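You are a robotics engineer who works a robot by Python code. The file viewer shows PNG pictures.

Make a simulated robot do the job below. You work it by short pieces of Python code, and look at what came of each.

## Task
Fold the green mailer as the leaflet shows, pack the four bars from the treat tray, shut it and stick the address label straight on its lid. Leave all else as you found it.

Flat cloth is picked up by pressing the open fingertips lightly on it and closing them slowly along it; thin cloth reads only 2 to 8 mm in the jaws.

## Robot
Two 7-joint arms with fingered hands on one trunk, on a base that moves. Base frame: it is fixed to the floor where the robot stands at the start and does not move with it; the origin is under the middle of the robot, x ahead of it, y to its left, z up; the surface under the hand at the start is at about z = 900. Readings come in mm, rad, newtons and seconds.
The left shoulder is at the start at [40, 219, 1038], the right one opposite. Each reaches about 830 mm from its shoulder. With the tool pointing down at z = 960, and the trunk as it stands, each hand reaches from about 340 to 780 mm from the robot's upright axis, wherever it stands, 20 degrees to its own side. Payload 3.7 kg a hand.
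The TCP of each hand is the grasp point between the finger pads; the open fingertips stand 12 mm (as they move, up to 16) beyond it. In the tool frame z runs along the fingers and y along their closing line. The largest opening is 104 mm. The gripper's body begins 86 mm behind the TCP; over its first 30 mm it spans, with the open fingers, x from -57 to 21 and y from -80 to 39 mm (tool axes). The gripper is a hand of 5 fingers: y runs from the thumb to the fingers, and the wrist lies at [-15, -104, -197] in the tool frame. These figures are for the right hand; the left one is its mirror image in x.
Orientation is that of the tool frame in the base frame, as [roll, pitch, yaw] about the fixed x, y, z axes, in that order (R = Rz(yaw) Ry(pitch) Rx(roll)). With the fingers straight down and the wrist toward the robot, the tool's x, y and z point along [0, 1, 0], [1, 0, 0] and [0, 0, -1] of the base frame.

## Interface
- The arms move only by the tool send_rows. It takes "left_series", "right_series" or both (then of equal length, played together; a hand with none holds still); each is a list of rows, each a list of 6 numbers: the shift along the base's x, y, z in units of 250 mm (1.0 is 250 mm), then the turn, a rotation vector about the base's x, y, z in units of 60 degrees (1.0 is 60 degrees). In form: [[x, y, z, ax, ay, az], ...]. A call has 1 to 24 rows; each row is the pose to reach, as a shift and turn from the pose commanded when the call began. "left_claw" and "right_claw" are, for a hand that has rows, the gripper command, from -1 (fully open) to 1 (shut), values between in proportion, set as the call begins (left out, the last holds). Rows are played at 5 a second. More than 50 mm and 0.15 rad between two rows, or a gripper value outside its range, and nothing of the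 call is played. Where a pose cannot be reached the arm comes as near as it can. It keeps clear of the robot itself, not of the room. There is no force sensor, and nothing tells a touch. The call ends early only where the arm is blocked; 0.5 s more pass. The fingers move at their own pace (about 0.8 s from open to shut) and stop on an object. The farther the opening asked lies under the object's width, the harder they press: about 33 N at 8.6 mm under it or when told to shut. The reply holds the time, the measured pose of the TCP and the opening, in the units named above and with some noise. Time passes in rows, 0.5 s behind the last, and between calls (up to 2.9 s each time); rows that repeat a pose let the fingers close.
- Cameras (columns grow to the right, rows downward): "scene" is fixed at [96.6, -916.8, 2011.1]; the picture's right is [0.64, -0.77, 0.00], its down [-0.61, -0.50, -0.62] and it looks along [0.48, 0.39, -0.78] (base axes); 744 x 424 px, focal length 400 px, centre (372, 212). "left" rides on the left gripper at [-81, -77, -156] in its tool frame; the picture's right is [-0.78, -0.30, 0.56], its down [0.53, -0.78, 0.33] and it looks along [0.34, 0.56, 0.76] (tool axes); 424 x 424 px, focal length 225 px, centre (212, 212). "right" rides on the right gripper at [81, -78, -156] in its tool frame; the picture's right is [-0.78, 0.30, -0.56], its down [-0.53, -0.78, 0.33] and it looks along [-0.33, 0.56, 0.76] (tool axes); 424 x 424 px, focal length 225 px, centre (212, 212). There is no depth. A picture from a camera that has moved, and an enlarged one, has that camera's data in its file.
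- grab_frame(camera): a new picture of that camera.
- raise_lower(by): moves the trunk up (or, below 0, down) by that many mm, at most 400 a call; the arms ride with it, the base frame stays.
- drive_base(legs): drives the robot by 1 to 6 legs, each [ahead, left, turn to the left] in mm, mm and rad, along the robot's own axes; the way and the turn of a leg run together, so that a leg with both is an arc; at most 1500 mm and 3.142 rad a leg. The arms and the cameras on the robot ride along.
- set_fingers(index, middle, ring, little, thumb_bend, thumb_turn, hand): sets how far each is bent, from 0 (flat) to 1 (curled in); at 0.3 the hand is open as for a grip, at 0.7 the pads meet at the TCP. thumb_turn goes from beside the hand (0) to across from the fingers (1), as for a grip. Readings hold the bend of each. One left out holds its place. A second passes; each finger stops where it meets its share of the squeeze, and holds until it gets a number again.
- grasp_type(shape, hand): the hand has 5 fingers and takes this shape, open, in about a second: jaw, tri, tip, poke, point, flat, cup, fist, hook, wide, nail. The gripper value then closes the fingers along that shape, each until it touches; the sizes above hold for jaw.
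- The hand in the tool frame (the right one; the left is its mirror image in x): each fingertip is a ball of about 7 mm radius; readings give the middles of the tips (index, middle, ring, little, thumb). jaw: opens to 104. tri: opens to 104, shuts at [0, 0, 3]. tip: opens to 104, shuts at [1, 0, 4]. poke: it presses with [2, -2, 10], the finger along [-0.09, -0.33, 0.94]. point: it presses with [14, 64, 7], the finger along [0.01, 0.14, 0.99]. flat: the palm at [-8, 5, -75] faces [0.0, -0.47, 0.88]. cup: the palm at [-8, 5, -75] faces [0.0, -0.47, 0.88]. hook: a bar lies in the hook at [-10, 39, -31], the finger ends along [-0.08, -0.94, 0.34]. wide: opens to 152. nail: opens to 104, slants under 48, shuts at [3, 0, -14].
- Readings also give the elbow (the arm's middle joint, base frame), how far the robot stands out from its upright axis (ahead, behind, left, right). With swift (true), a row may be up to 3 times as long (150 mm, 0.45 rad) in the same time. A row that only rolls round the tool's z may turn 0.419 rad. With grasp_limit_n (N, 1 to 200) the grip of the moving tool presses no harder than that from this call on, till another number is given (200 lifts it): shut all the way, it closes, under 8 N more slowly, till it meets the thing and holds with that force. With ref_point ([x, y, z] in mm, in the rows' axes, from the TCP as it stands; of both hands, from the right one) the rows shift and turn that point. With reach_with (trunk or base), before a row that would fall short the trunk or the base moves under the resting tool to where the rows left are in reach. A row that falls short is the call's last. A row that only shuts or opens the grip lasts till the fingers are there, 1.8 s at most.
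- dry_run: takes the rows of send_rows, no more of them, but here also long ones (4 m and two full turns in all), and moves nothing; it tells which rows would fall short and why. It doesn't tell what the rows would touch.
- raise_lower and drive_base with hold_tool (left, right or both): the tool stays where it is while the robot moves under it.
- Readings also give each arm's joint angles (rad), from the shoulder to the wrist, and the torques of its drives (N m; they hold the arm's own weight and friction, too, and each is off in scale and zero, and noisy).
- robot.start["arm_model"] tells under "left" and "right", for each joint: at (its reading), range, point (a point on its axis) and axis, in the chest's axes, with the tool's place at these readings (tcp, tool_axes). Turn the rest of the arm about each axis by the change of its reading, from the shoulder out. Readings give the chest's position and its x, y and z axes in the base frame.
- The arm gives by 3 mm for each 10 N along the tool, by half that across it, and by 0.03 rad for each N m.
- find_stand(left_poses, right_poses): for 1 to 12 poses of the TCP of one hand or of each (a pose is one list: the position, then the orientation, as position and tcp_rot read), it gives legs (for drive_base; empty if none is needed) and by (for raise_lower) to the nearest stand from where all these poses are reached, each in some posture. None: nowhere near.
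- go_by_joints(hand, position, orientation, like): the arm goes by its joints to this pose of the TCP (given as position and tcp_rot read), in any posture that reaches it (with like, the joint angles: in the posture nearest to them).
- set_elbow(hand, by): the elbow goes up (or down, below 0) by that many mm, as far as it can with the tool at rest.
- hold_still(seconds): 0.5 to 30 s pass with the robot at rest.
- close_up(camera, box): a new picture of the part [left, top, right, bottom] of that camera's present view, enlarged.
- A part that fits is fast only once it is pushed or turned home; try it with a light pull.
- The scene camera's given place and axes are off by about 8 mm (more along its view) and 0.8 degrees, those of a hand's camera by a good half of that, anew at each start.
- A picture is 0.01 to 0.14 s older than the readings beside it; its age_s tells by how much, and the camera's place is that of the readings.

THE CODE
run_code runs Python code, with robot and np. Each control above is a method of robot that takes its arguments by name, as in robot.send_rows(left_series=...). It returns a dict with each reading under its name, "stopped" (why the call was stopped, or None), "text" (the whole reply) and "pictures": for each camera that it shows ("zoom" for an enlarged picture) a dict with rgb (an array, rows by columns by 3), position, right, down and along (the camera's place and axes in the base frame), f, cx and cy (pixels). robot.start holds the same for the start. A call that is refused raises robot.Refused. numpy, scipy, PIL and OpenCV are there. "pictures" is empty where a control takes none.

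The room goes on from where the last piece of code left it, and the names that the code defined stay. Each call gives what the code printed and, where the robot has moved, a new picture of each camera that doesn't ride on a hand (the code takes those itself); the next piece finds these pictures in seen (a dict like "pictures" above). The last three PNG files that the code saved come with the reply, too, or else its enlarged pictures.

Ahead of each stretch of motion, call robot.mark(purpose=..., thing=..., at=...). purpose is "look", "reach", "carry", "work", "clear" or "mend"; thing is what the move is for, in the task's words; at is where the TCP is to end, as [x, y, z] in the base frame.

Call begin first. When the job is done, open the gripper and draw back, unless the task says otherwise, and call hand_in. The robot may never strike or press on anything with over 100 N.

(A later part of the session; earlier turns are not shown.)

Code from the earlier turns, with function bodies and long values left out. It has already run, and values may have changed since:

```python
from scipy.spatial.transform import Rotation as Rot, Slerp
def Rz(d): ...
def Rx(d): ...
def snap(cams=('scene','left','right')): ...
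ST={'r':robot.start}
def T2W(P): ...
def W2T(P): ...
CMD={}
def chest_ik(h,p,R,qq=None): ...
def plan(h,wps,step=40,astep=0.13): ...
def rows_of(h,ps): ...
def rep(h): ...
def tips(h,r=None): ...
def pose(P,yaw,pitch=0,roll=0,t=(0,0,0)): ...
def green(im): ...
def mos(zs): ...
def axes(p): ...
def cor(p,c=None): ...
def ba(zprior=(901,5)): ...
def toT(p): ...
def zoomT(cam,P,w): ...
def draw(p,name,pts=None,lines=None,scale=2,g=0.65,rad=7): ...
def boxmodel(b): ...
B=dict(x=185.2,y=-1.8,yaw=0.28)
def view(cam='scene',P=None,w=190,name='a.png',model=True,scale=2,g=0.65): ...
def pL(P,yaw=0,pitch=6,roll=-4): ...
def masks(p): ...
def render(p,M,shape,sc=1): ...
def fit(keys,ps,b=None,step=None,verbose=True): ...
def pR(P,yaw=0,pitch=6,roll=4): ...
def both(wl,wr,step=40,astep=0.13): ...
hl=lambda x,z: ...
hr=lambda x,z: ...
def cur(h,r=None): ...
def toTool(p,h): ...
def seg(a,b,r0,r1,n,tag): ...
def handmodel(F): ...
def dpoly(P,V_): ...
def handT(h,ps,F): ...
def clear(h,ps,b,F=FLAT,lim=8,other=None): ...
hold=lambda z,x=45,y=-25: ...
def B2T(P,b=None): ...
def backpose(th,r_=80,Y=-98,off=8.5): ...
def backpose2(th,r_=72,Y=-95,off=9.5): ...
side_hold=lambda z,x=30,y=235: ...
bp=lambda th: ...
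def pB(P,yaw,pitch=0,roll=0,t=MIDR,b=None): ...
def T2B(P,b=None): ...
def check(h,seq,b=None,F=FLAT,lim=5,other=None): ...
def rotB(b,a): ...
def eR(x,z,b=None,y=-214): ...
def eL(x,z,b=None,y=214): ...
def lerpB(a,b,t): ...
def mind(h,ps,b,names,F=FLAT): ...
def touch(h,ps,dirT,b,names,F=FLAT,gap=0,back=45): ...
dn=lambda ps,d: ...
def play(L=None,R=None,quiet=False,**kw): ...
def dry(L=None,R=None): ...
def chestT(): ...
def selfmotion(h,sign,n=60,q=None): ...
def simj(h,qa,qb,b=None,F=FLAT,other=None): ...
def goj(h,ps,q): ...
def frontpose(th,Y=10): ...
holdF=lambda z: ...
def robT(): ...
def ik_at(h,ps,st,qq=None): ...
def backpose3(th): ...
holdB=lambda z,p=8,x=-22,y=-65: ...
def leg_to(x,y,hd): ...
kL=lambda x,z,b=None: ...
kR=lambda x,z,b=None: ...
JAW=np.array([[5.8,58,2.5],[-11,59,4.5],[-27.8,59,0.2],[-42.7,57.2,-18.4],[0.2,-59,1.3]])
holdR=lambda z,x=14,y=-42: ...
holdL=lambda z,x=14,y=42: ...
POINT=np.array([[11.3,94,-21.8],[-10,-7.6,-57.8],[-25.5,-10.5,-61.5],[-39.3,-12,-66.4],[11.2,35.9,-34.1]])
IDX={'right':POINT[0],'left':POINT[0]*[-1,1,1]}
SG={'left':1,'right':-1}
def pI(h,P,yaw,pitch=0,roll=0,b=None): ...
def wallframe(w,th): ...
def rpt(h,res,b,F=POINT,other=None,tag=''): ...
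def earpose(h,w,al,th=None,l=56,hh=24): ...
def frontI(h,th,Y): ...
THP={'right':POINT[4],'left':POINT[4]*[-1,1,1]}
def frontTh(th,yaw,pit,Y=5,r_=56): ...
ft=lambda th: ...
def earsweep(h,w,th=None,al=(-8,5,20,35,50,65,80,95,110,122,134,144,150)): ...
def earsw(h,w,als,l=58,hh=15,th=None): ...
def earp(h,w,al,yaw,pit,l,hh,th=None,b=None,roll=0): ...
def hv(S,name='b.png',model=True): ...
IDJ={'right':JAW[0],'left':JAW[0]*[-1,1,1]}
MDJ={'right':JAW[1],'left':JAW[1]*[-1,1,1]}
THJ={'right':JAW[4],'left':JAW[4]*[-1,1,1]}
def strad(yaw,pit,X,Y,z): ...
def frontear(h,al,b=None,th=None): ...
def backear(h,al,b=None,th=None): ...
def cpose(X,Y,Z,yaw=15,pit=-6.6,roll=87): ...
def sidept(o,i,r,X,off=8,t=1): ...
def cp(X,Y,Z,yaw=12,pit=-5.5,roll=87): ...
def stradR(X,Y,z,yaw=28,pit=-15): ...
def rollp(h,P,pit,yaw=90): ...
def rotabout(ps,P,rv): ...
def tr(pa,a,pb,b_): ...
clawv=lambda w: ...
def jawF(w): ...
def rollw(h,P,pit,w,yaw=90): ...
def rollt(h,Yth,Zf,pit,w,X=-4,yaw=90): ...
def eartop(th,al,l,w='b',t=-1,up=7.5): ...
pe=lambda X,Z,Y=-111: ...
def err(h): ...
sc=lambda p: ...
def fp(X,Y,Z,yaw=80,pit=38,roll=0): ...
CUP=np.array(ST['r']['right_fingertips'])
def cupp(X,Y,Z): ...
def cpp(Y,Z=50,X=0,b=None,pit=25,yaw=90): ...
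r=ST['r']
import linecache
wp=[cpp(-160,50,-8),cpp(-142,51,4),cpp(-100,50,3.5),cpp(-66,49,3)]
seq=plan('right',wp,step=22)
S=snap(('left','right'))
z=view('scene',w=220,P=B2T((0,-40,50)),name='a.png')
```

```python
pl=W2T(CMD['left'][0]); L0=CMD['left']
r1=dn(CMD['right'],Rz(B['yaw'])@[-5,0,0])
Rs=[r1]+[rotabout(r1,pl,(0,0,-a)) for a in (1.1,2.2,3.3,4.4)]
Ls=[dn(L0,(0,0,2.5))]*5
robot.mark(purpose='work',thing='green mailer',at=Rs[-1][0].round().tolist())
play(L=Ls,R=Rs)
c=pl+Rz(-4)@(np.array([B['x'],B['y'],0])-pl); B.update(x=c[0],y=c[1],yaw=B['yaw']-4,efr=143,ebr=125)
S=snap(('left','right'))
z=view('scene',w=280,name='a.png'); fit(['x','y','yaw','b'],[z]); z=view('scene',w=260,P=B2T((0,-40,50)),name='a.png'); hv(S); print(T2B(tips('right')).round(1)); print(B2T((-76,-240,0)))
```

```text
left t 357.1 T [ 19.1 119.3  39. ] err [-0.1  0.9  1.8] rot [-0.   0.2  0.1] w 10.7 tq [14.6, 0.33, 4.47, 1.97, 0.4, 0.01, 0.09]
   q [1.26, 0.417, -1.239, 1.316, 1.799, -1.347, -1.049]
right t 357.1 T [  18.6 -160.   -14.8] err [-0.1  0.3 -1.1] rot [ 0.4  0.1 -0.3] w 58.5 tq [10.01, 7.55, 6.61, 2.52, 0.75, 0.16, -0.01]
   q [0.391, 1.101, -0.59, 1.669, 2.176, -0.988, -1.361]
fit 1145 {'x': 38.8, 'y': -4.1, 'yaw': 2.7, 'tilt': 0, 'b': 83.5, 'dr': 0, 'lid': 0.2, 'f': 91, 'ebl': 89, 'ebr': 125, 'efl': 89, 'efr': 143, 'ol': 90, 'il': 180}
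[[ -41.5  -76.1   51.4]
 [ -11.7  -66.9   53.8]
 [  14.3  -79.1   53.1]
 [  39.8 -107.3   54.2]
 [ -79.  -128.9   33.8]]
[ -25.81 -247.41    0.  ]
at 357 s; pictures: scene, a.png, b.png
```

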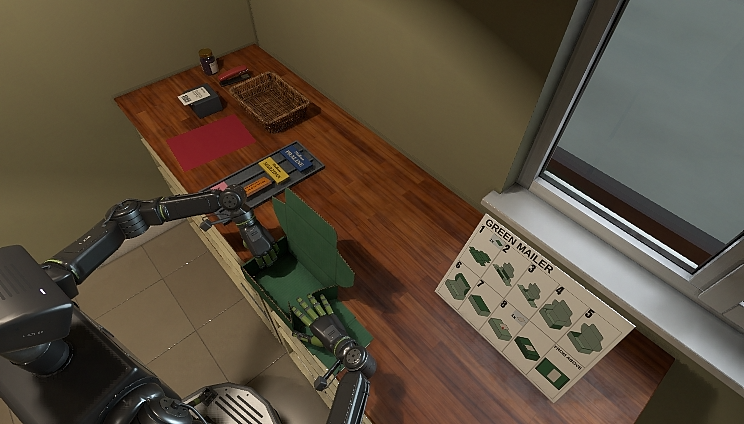

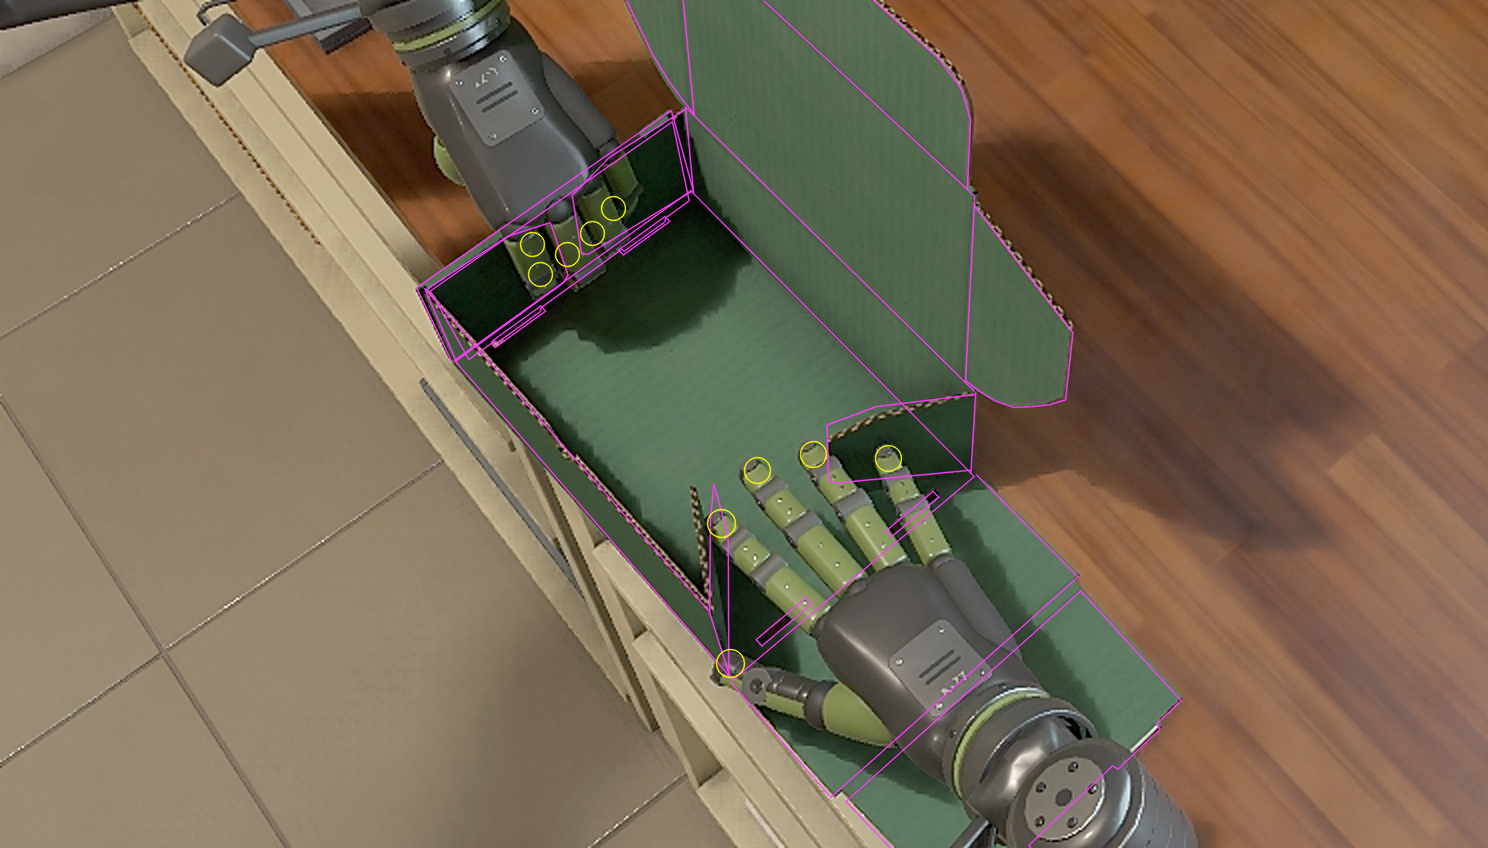

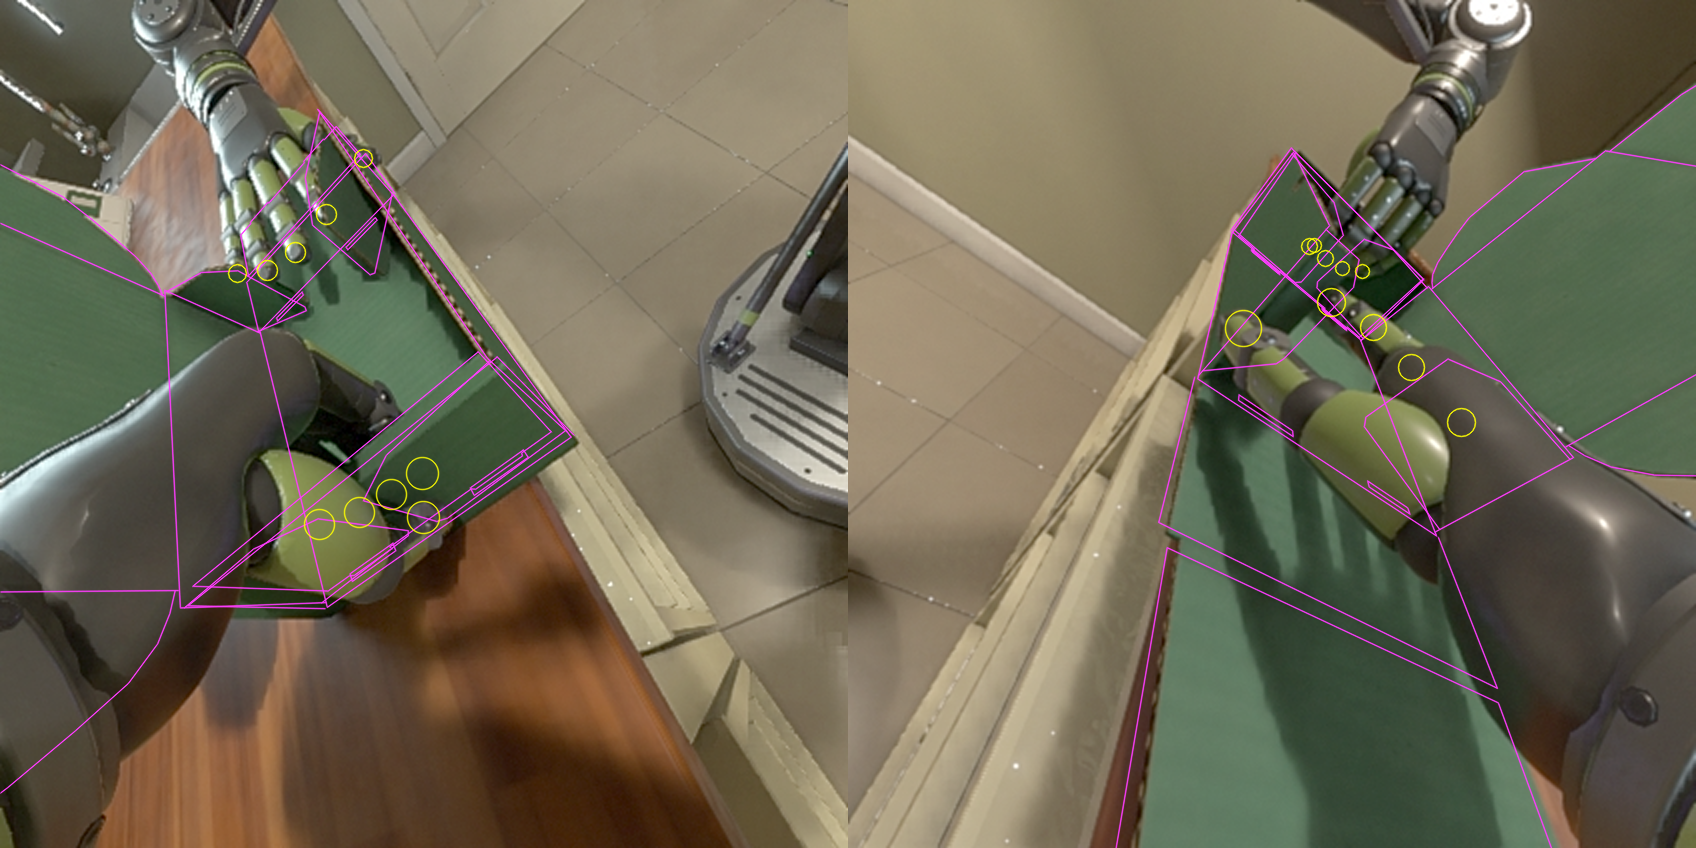

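```python
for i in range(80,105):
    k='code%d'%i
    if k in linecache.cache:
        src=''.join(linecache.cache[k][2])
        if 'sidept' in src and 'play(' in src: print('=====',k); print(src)
zr=toT(S['right']); B.update(efr=152,ebr=120); fit(['x','y','yaw'],[z,zr])
```

```text
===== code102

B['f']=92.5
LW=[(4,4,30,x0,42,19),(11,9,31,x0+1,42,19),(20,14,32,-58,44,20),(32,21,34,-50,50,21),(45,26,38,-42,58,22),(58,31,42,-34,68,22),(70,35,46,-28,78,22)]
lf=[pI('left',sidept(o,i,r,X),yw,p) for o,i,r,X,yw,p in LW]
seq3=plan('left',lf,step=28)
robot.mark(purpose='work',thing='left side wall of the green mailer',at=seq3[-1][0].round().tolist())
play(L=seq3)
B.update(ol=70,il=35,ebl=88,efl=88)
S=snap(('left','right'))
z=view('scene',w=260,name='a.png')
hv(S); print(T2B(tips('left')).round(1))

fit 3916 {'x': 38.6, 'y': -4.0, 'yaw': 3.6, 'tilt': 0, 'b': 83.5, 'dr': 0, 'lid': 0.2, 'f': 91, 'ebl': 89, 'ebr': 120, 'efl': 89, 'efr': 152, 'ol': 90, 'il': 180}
at 357 s; pictures: none, as the robot has not moved
```

```python
B1=dict(B,x=21,yaw=1.0,efr=88,ebr=80)
def rl(o,i,r_,X,yw,p,b=None): return pI('right',sidept(o,i,r_,X,t=-1),yw,p,b=b or B)
q=ST['r']['right_joint angles']
for yw0 in (42,50,58):
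  q=ST['r']['right_joint angles']
  print('yaw',yw0)
  under=pose((-30,-243,-15),yw0,19,0,IDX['right'])
  x0=T2B((-30,-243,0),B1)[0]
  LW=[(4,4,30,x0,yw0,19),(11,9,31,x0+1,yw0,19),(20,14,32,x0+5,yw0+2,20),(32,21,34,-42,yw0+8,21),(45,26,38,-34,64,22),(58,31,42,-26,72,22),(70,35,46,-18,80,23),(86,28,52,-9,86,25)]
  for ps,bb in [(pose((-62,-262,15),yw0+4,19,0,IDX['right']),B1),(under,B1)]+[(rl(*w,b=B1),dict(B1,**{'or':w[0],'ir':w[1]})) for w in LW]:
    q,e,er=chest_ik('right',*ps,qq=q); print(np.round(q,2),round(e),clear('right',ps,bb,F=POINT,lim=6))
```

```text
yaw 42
[ 1.42  2.05 -2.21  2.17  2.86 -0.26 -1.92] 0 {}
[ 1.69  1.96 -2.49  2.14  2.86 -0.09 -1.9 ] 0 {'ir': ('index', -6.0), 'table': ('index', 4.0)}
[ 1.55  1.95 -2.32  2.17  2.86 -0.11 -1.86] 0 {'ir': ('index', -9.0), 'table': ('index', 4.5)}
[ 1.42  1.96 -2.18  2.21  2.86 -0.11 -1.82] 0 {'ir': ('index', -7.3)}
[ 1.32  1.95 -2.03  2.22  2.86 -0.15 -1.78] 0 {'ir': ('index', -1.4)}
[ 1.17  1.91 -1.8   2.18  2.83 -0.27 -1.7 ] 0 {'ir': ('index', 0.7)}
[ 1.06  1.8  -1.55  2.02  2.75 -0.56 -1.61] 0 {'ir': ('index', 0.5)}
[ 1.05  1.69 -1.4   1.95  2.63 -0.7  -1.48] 0 {'ir': ('index', 0.2)}
[ 1.07  1.54 -1.33  1.85  2.57 -0.83 -1.43] 0 {'ir': ('index', -0.0)}
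[ 1.1   1.4  -1.3   1.76  2.54 -0.91 -1.41] 0 {'ir': ('index', -0.1)}
yaw 50
[ 1.39  1.98 -2.14  2.07  2.83 -0.43 -1.91] 0 {}
[ 1.65  1.88 -2.42  2.03  2.86 -0.26 -1.92] 0 {'ir': ('index', -6.8), 'table': ('index', 4.0)}
[ 1.52  1.89 -2.25  2.06  2.82 -0.29 -1.84] 0 {'ir': ('index', -9.1), 'table': ('index', 4.5)}
[ 1.42  1.91 -2.12  2.1   2.77 -0.3  -1.76] 0 {'ir': ('index', -7.1)}
[ 1.36  1.91 -2.01  2.1   2.74 -0.35 -1.7 ] 0 {'ir': ('index', 0.3)}
[ 1.3   1.86 -1.85  2.06  2.7  -0.47 -1.61] 0 {'ir': ('index', 0.7)}
[ 1.28  1.8  -1.73  2.02  2.65 -0.58 -1.52] 0 {'ir': ('index', 0.5)}
[ 1.29  1.69 -1.62  1.95  2.58 -0.71 -1.44] 0 {'ir': ('index', 0.2)}
[ 1.31  1.55 -1.58  1.85  2.58 -0.83 -1.43] 0 {'ir': ('index', -0.0)}
[ 1.33  1.41 -1.56  1.76  2.6  -0.89 -1.46] 0 {'ir': ('index', -0.1)}
yaw 58
[ 1.32  1.9  -2.05  1.96  2.85 -0.58 -1.95] 0 {}
[ 1.63  1.8  -2.37  1.92  2.86 -0.43 -1.94] 0 {'ir': ('index', -9.9), 'table': ('little', 0.2)}
[ 1.54  1.83 -2.23  1.95  2.78 -0.47 -1.83] 0 {'ir': ('index', -8.9), 'table': ('little', -0.9)}
[ 1.48  1.85 -2.13  1.98  2.71 -0.48 -1.73] 0 {'ir': ('index', -7.8)}
[ 1.46  1.85 -2.04  1.98  2.67 -0.54 -1.67] 0 {'ir': ('index', 0.9)}
[ 1.46  1.8  -1.94  1.94  2.64 -0.67 -1.61] 0 {'ir': ('index', 0.7)}
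[ 1.45  1.81 -1.86  2.02  2.57 -0.6  -1.46] 0 {'ir': ('index', 0.5)}
[ 1.46  1.69 -1.78  1.95  2.55 -0.73 -1.41] 0 {'ir': ('index', 0.2)}
[ 1.49  1.54 -1.76  1.85  2.58 -0.83 -1.44] 0 {'ir': ('index', -0.0)}
[ 1.49  1.4  -1.75  1.76  2.64 -0.88 -1.49] 0 {'ir': ('index', -0.1)}
at 357 s; pictures: none, as the robot has not moved
```

```python
pre=pose((-75,-275,22),54,19,0,IDX['right'])
wr=[cpp(-100,56,-6),cpp(-135,80,-6),cpp(-185,88,-35,yaw=78,pit=23),pose((-60,-255,60),60,20,0,IDX['right']),pre]
Rs=plan('right',wr,step=35)
L0=CMD['left']; pl=W2T(L0[0])
up=dn(L0,(0,0,3)); tg=dn(rotabout(up,pl,(0,0,-1.5)),(-12,0,0))
old=CMD['left']; Ls=[L0]*3+[up]; CMD['left']=up; Ls+=plan('left',[tg],step=3.1); CMD['left']=old
Ls+=[tg]
print(len(Ls),len(Rs))
check('right',Rs[3:],dict(B,efr=88,ebr=80,x=B['x']-15),F=CUP,lim=8)
robot.mark(purpose='reach',thing='right side wall of the green mailer',at=Rs[-1][0].round().tolist())
if dry(L=Ls,R=Rs):
    play(L=Ls,R=Rs)
    B.update(x=B['x']-16,yaw=B['yaw']-2,efr=88,ebr=80)
    S=snap(('left','right'))
    z=view('scene',w=300,name='a.png'); fit(['x','y','yaw','b','ebr','efr'],[z,toT(S['right'])]); z=view('scene',w=280,P=B2T((0,-60,50)),name='a.png'); hv(S); print(B2T((-76,-240,0)))
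```

```text
9 11
0 [  38. -229.   17.] {'ebr': ('middle', 3.8)}  
every row is in reach
left t 361.3 T [  5.9 119.   39.7] err [-1.3  0.6 -0.5] rot [0.3 0.  0.2] w 10.6 tq [16.04, 0.53, 6.34, 1.75, 0.79, 0.36, 0.12]
   q [1.258, 0.44, -1.241, 1.368, 1.799, -1.356, -1.038]
right t 361.3 T [-113.6 -349.1  -31.7] err [ 0.3 -1.3 -2.5] rot [ 0.1 -0.1  0.1] w 59.9 tq [-0.54, 2.7, 5.1, 1.31, 0.22, -0.26, 0.1]
   q [1.321, 2.035, -2.086, 2.068, 2.878, -0.48, -1.963]
fit 2471 {'x': 25.0, 'y': -2.0, 'yaw': 1.8, 'tilt': 0, 'b': 83.4, 'dr': 0, 'lid': 0.2, 'f': 91, 'ebl': 89, 'ebr': 81.5, 'efl': 89, 'efr': 90.0, 'ol': 90, 'il': 180}
[ -43.42 -244.27    0.  ]
at 361 s; pictures: scene, a.png, b.png
```

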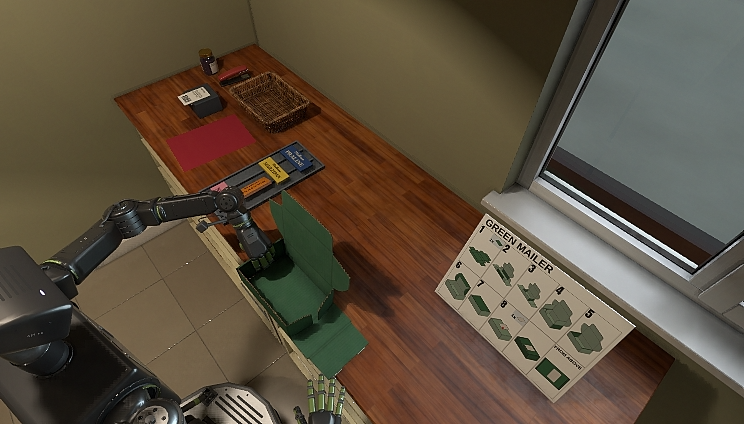

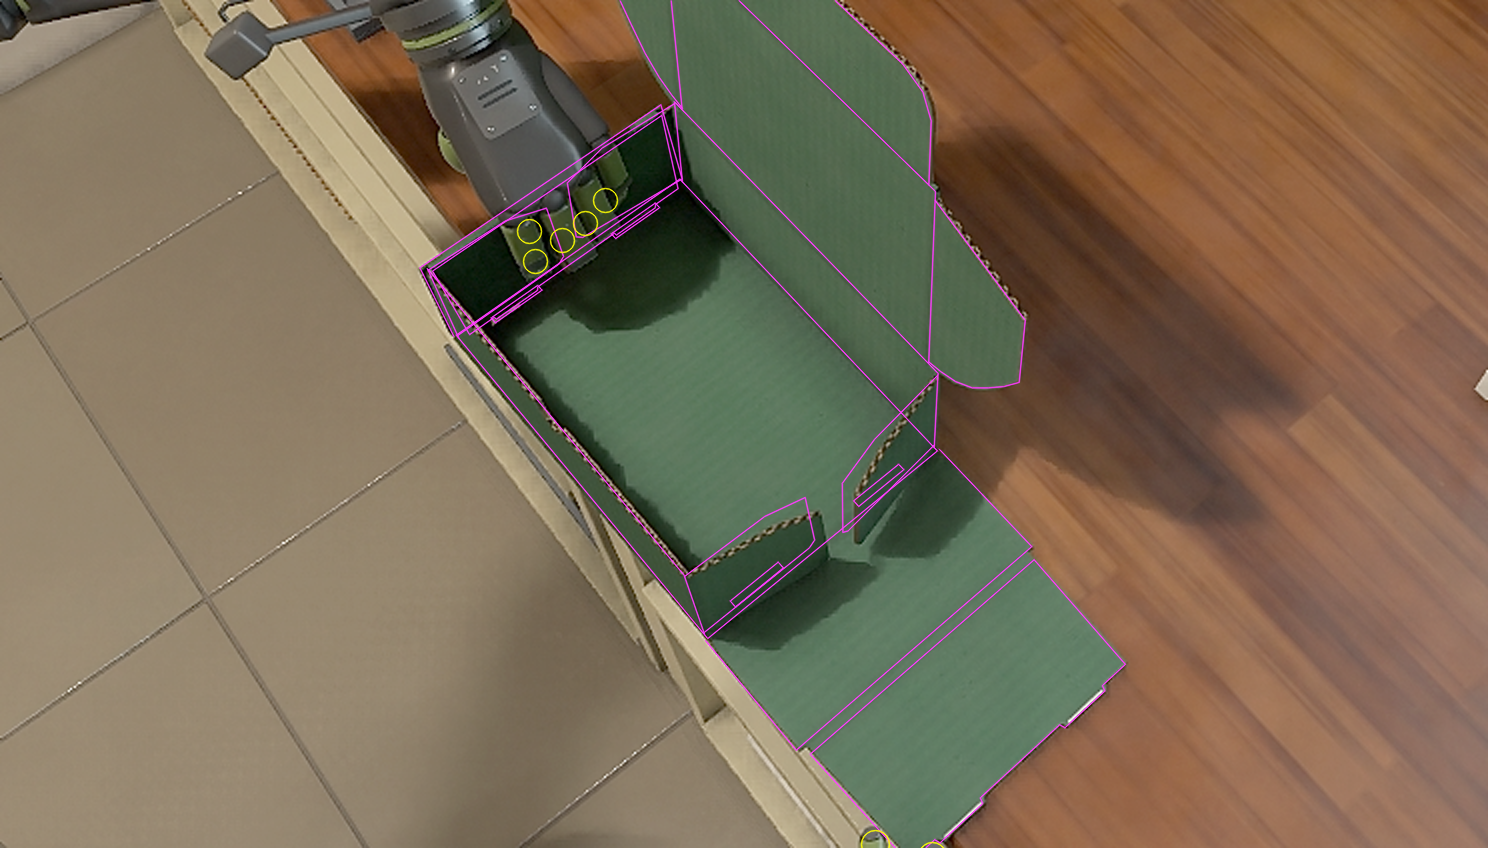

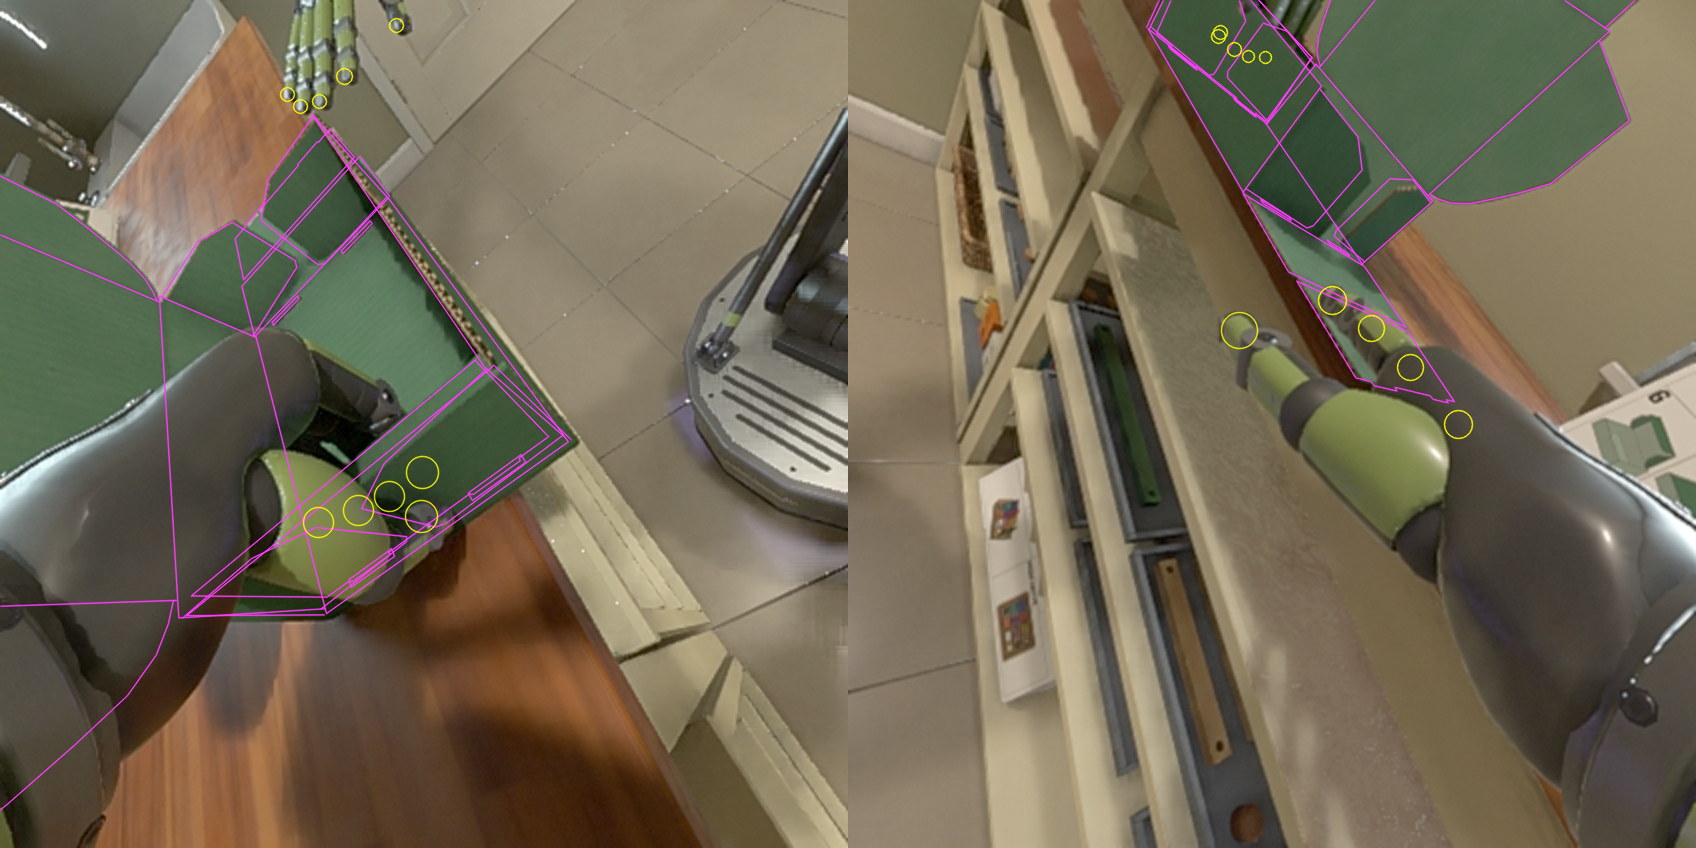

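```python
B.update(efr=81,ebr=73)
print(tips('right').round(1))
ps=CMD['right']
for nm,F in (('cup',CUP),('mid',(CUP+JAW)/2),('jaw',JAW),('shut',jawF(0)),('pt',POINT)):
    print(nm,W2T(F@ps[1].T+ps[0]).round().tolist(),clear('right',ps,B,F=F,lim=20))
x0=T2B((-29.5,-243,0))[0]; print(x0)
for z_ in (-16,-20):
  print(clear('right',pose((-29.5,-243,z_),50,19,0,IDX['right']),B,F=POINT,lim=15))
```

```text
[[ -79.5 -269.5   27.8]
 [ -49.4 -277.4   26.9]
 [ -31.8 -300.6   28.1]
 [ -27.2 -338.9   31.4]
 [-140.4 -295.5   14.1]]
cup [[-81.0, -269.0, 25.0], [-51.0, -276.0, 24.0], [-34.0, -301.0, 24.0], [-32.0, -341.0, 20.0], [-141.0, -295.0, 16.0]] {'ir': ('middle', 16.4), 'table': ('little', 16.7)}
mid [[-83.0, -284.0, 6.0], [-61.0, -292.0, 5.0], [-46.0, -310.0, 7.0], [-41.0, -338.0, 13.0], [-144.0, -344.0, -17.0]] {'ir': ('middle', 14.1), 'table': ('little', 19.1)}
jaw [[-86.0, -299.0, -13.0], [-71.0, -308.0, -14.0], [-59.0, -319.0, -10.0], [-51.0, -334.0, 7.0], [-147.0, -392.0, -50.0]] {}
shut [[-114.0, -338.0, -31.0], [-100.0, -348.0, -31.0], [-88.0, -358.0, -27.0], [-77.0, -368.0, -15.0], [-118.0, -353.0, -35.0]] {}
pt [[-75.0, -275.0, 22.0], [-121.0, -375.0, 23.0], [-111.0, -387.0, 26.0], [-102.0, -398.0, 30.0], [-110.0, -323.0, 15.0]] {}
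-62.04310047776129
{'ir': ('index', -2.1), 'table': ('index', 3.5)}
{'ir': ('index', 0.7), 'table': ('index', 3.5)}
at 361 s; pictures: none, as the robot has not moved
```

```python
under=pose((-30,-244,-20),50,19,0,IDX['right'])
x0=T2B((-30,-244,0))[0]
LW=[(3,2,31,x0,50,19),(10,7,31,x0+1,50,19),(20,12,32,x0+5,52,20),(32,16,34,-48,57,21)]
wr=[pose((-62,-272,-4),52,19,0,IDX['right']),pose((-46,-260,-19),50,19,0,IDX['right']),under]+[rl(*w) for w in LW]
Rs=plan('right',wr,step=24)
L0=CMD['left']; Ls=[dn(L0,(0,0,-2.5)),dn(L0,(0,0,-5))]
robot.mark(purpose='work',thing='right side wall of the green mailer',at=Rs[-1][0].round().tolist())
if dry(L=Ls,R=Rs):
    r=robot.set_fingers(index=0,middle=1,ring=1,little=1,thumb_bend=1,thumb_turn=1,hand='right'); ST['r']=r
    play(L=Ls,R=Rs)
    B.update({'or':32,'ir':16})
    S=snap(('left','right'))
    z=view('scene',w=300,name='a.png'); fit(['x','y','yaw','b','or','ir'],[z]); z=view('scene',w=260,P=B2T((0,-60,50)),name='a.png'); hv(S); print(T2B(tips('right')).round(1))
```

```text
every row is in reach
left t 365.0 T [  6.9 118.6  39.9] err [-0.3  0.3  4.7] rot [-0.1  0.1  0.1] w 9.7 tq [13.45, -0.04, 4.04, 1.75, 0.09, 0.13, 0.04]
   q [1.251, 0.44, -1.237, 1.365, 1.803, -1.353, -1.049]
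right t 365.0 T [ -48.6 -300.9   11.7] err [-0.9 -0.  -1. ] rot [-0.3 -0.1 -0.2] w 43.6 tq [2.85, 0.16, 6.01, 1.59, 0.5, 0.26, 0.11]
   q [1.543, 1.895, -2.03, 2.061, 2.513, -0.511, -1.456]
fit 4916 {'x': 35.3, 'y': 20.3, 'yaw': 7.4, 'tilt': 0, 'b': 82.8, 'dr': 0, 'lid': 0.2, 'f': 91, 'ebl': 89, 'ebr': 73, 'efl': 89, 'efr': 81, 'ol': 90, 'il': 180, 'or': 13.6, 'ir': -2.2}
[[ -83.4 -238.7   64.1]
 [-137.8 -338.    39.3]
 [-130.1 -350.9   46.5]
 [-119.3 -360.9   53.2]
 [-120.6 -283.3   55.8]]
at 365 s; pictures: scene, a.png, b.png
```

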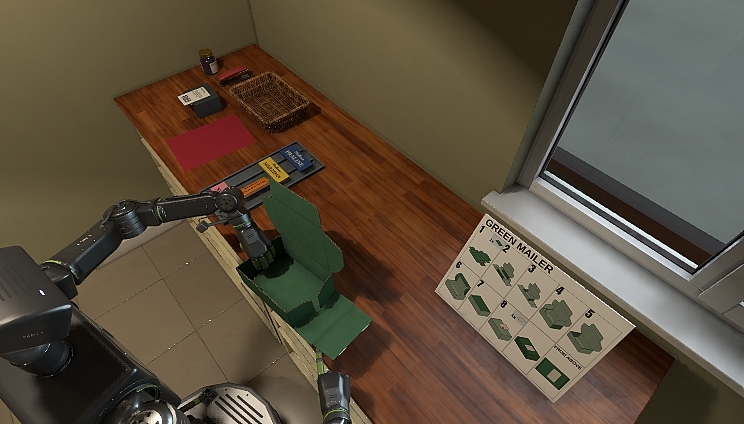

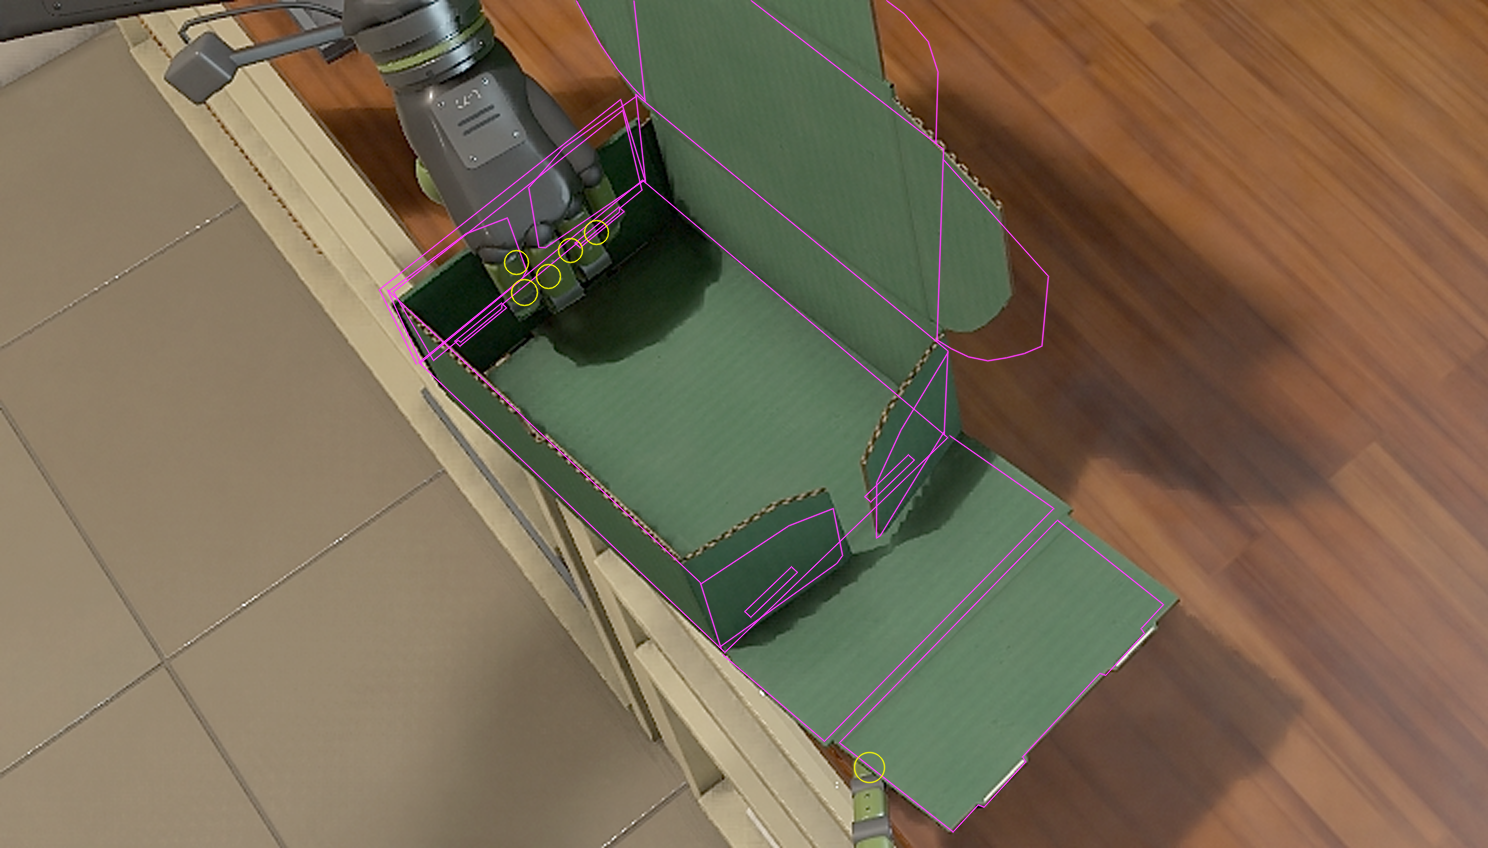

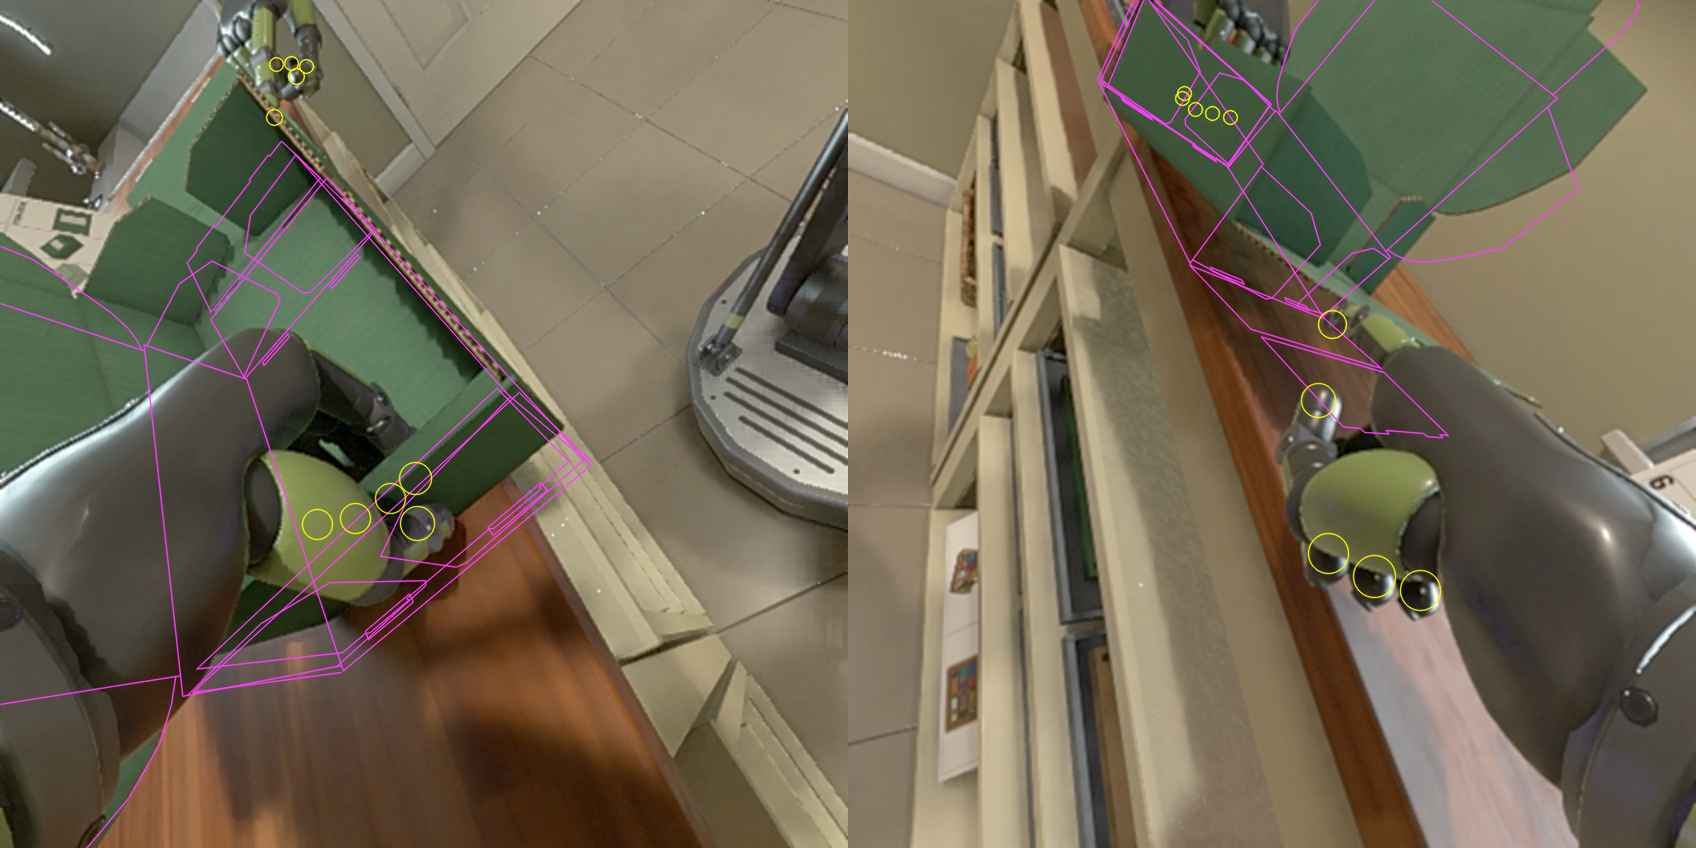

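```python
_bm0=boxmodel
def boxmodel(b):
    M=_bm0(dict(b,roll=0))
    if b.get('roll'):
        c=B2T((0,124,0),b); Rm=Rot.from_rotvec(Rz(b['yaw'])@[-np.radians(b['roll']),0,0]).as_matrix()
        M={k:(v-c)@Rm.T+c for k,v in M.items()}
    return M
B.update(x=30,y=-2,yaw=4,roll=9,ol=95,b=83.5); B['or']=4; B['ir']=2
z=view('scene',w=300,name='a.png'); fit(['x','y','yaw','roll','b','or','ir'],[z],step={'roll':3}); z=view('scene',w=260,P=B2T((0,-60,50)),name='a.png')
z3=zoomT('scene',B2T((0,100,30)),124); draw(z3,'b.png',g=0.4)
z4=zoomT('right',tips('right')[0],180); draw(z4,'c.png',g=0.55,lines=[boxmodel(B)[k] for k in ('or','ir')]);
print(tips('right')[0],boxmodel(B)['ir'][:2].round(1))
```

```text
fit 1299 {'x': 34.3, 'y': -4.1, 'yaw': 5.5, 'tilt': 0, 'b': 83.8, 'dr': 0, 'lid': 0.2, 'f': 91, 'ebl': 89, 'ebr': 73, 'efl': 89, 'efr': 81, 'ol': 95, 'il': 180, 'or': 5.7, 'ir': 2.0, 'roll': 10.5}
[ -16.65 -227.14   64.11] [[ -22.7 -210.6   70.6]
 [ -12.8 -282.2   94.3]]
at 365 s; pictures: a.png, b.png, c.png
```

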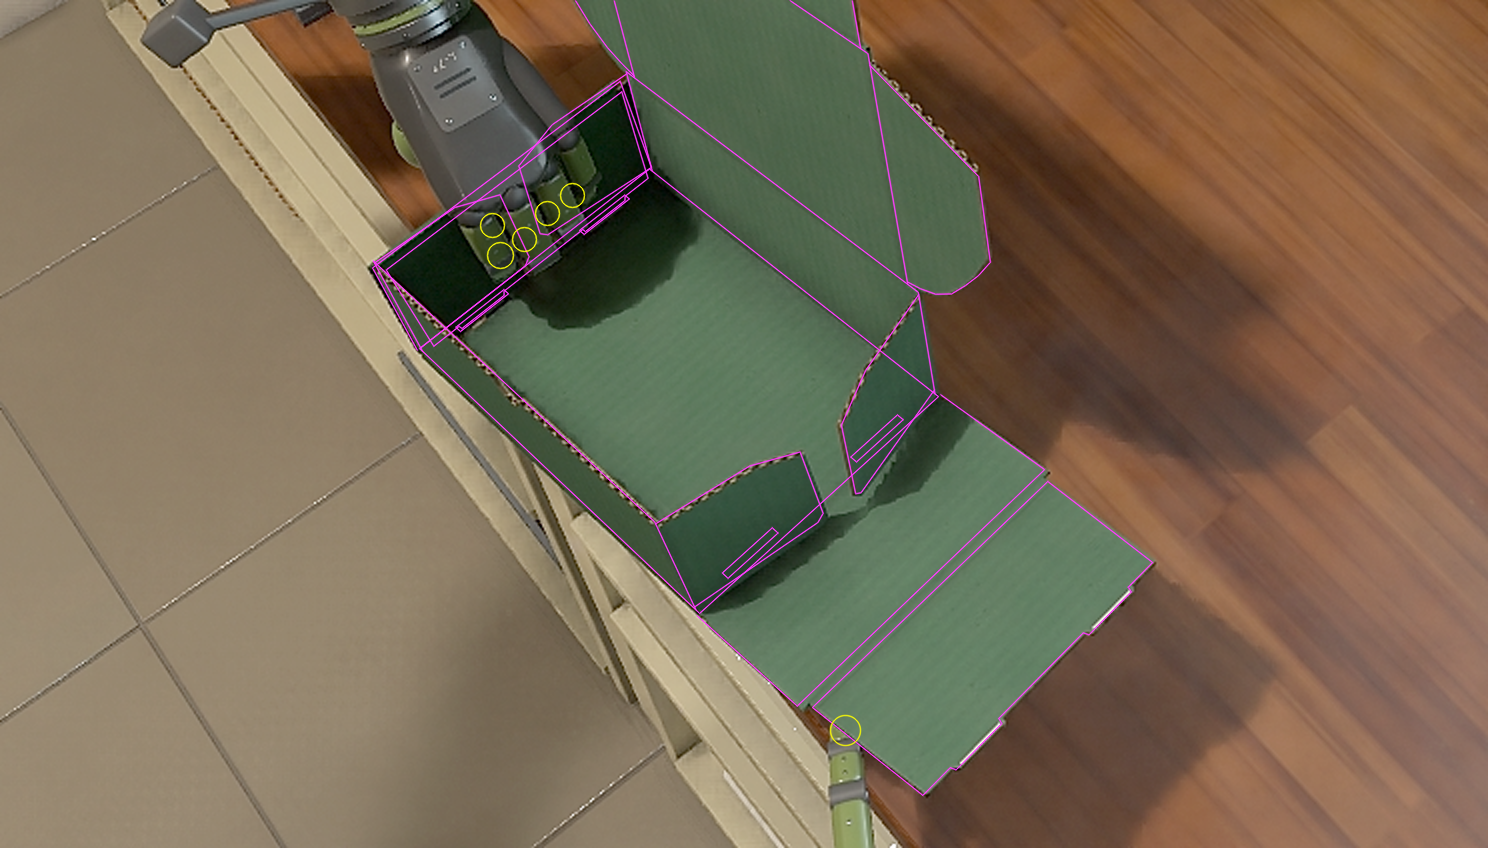

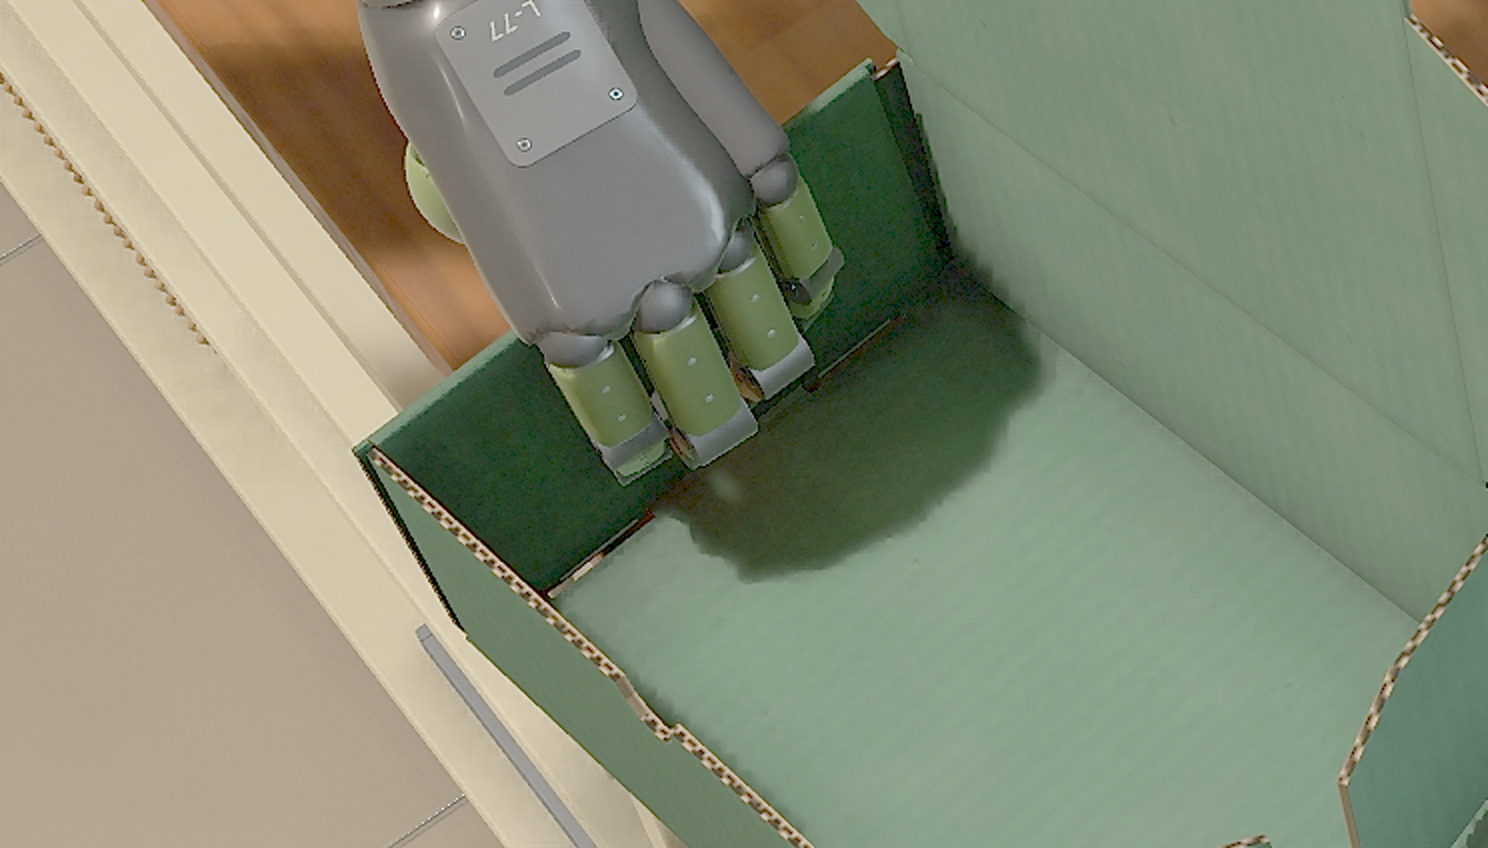

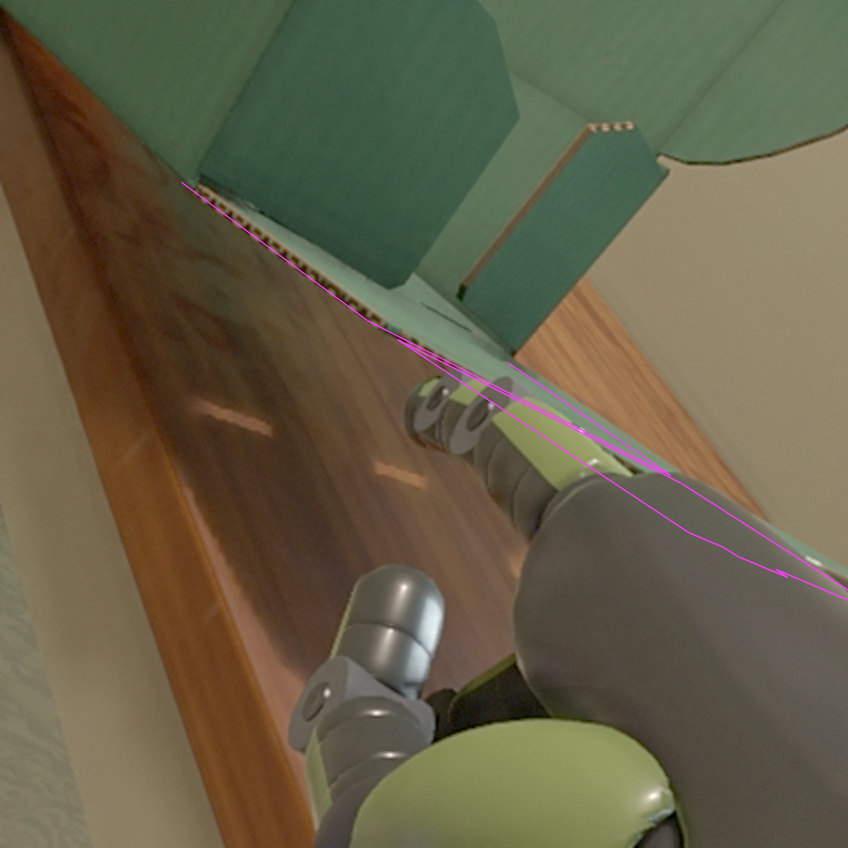

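```python
Bp=dict(B,x=25,y=-2,yaw=1.8,roll=0,ol=90); Bp['or']=0; Bp['ir']=0
tp=lambda P,yw,p=19:pose(P,yw,p,0,IDX['right'])
wr=[tp((-16.5,-229,60),58.5,21),tp((-19,-235,44),55,20),tp((-24,-241,22),52,19),tp((-28.5,-243,8),51,19),tp((-30,-244,-4),50,19),tp((-30,-244,-16),50,19)]
Rs=plan('right',wr,step=17)
for ps in Rs: print(clear('right',ps,dict(B,x=500),F=POINT,lim=6),end=' ')
L0=CMD['left']; Ls=[dn(L0,(-1,0,4.5))]
robot.mark(purpose='mend',thing='green mailer',at=Rs[-1][0].round().tolist())
if dry(L=Ls,R=Rs):
    play(L=Ls,R=Rs)
    B.update(Bp)
    S=snap(('left','right'))
    z=view('scene',w=300,name='a.png'); fit(['x','y','yaw','b'],[z]); z=view('scene',w=260,P=B2T((0,-60,50)),name='a.png'); hv(S); print(T2B(tips('right')).round(1),B2T((-76,-240,0)))
```

```text
{} {} {} {} {} {'table': ('index', 5.4)} {'table': ('index', 4.0)} {'table': ('index', 4.0)} every row is in reach
left t 367.1 T [  6.7 117.4  39.3] err [ 0.5 -1.  -0.4] rot [ 0.3  0.  -0.1] w 7.0 tq [16.25, 1.0, 6.22, 2.18, 0.66, 0.31, 0.08]
   q [1.255, 0.44, -1.239, 1.372, 1.799, -1.358, -1.045]
right t 367.1 T [ -74.1 -314.   -67.5] err [-0.1 -0.1 -0.3] rot [-0.2 -0.3  0. ] w 48.2 tq [1.29, -2.48, 4.93, 2.69, 0.13, 0.03, 0.05]
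   q [1.766, 1.939, -2.484, 2.037, 2.611, -0.29, -1.702]
fit 1345 {'x': 22.8, 'y': -2.0, 'yaw': 0.8, 'tilt': 0, 'b': 83.6, 'dr': 0, 'lid': 0.2, 'f': 91, 'ebl': 89, 'ebr': 73, 'efl': 89, 'efr': 81, 'ol': 90, 'il': 180, 'or': 0, 'ir': 0, 'roll': 0}
[[ -54.5 -238.5   -9.9]
 [-111.4 -335.   -15.2]
 [-101.3 -349.   -11.8]
 [ -92.2 -359.9   -6.9]
 [ -95.5 -285.2  -24.1]] [ -49.84 -243.04    0.  ]
at 367 s; pictures: scene, a.png, b.png
```

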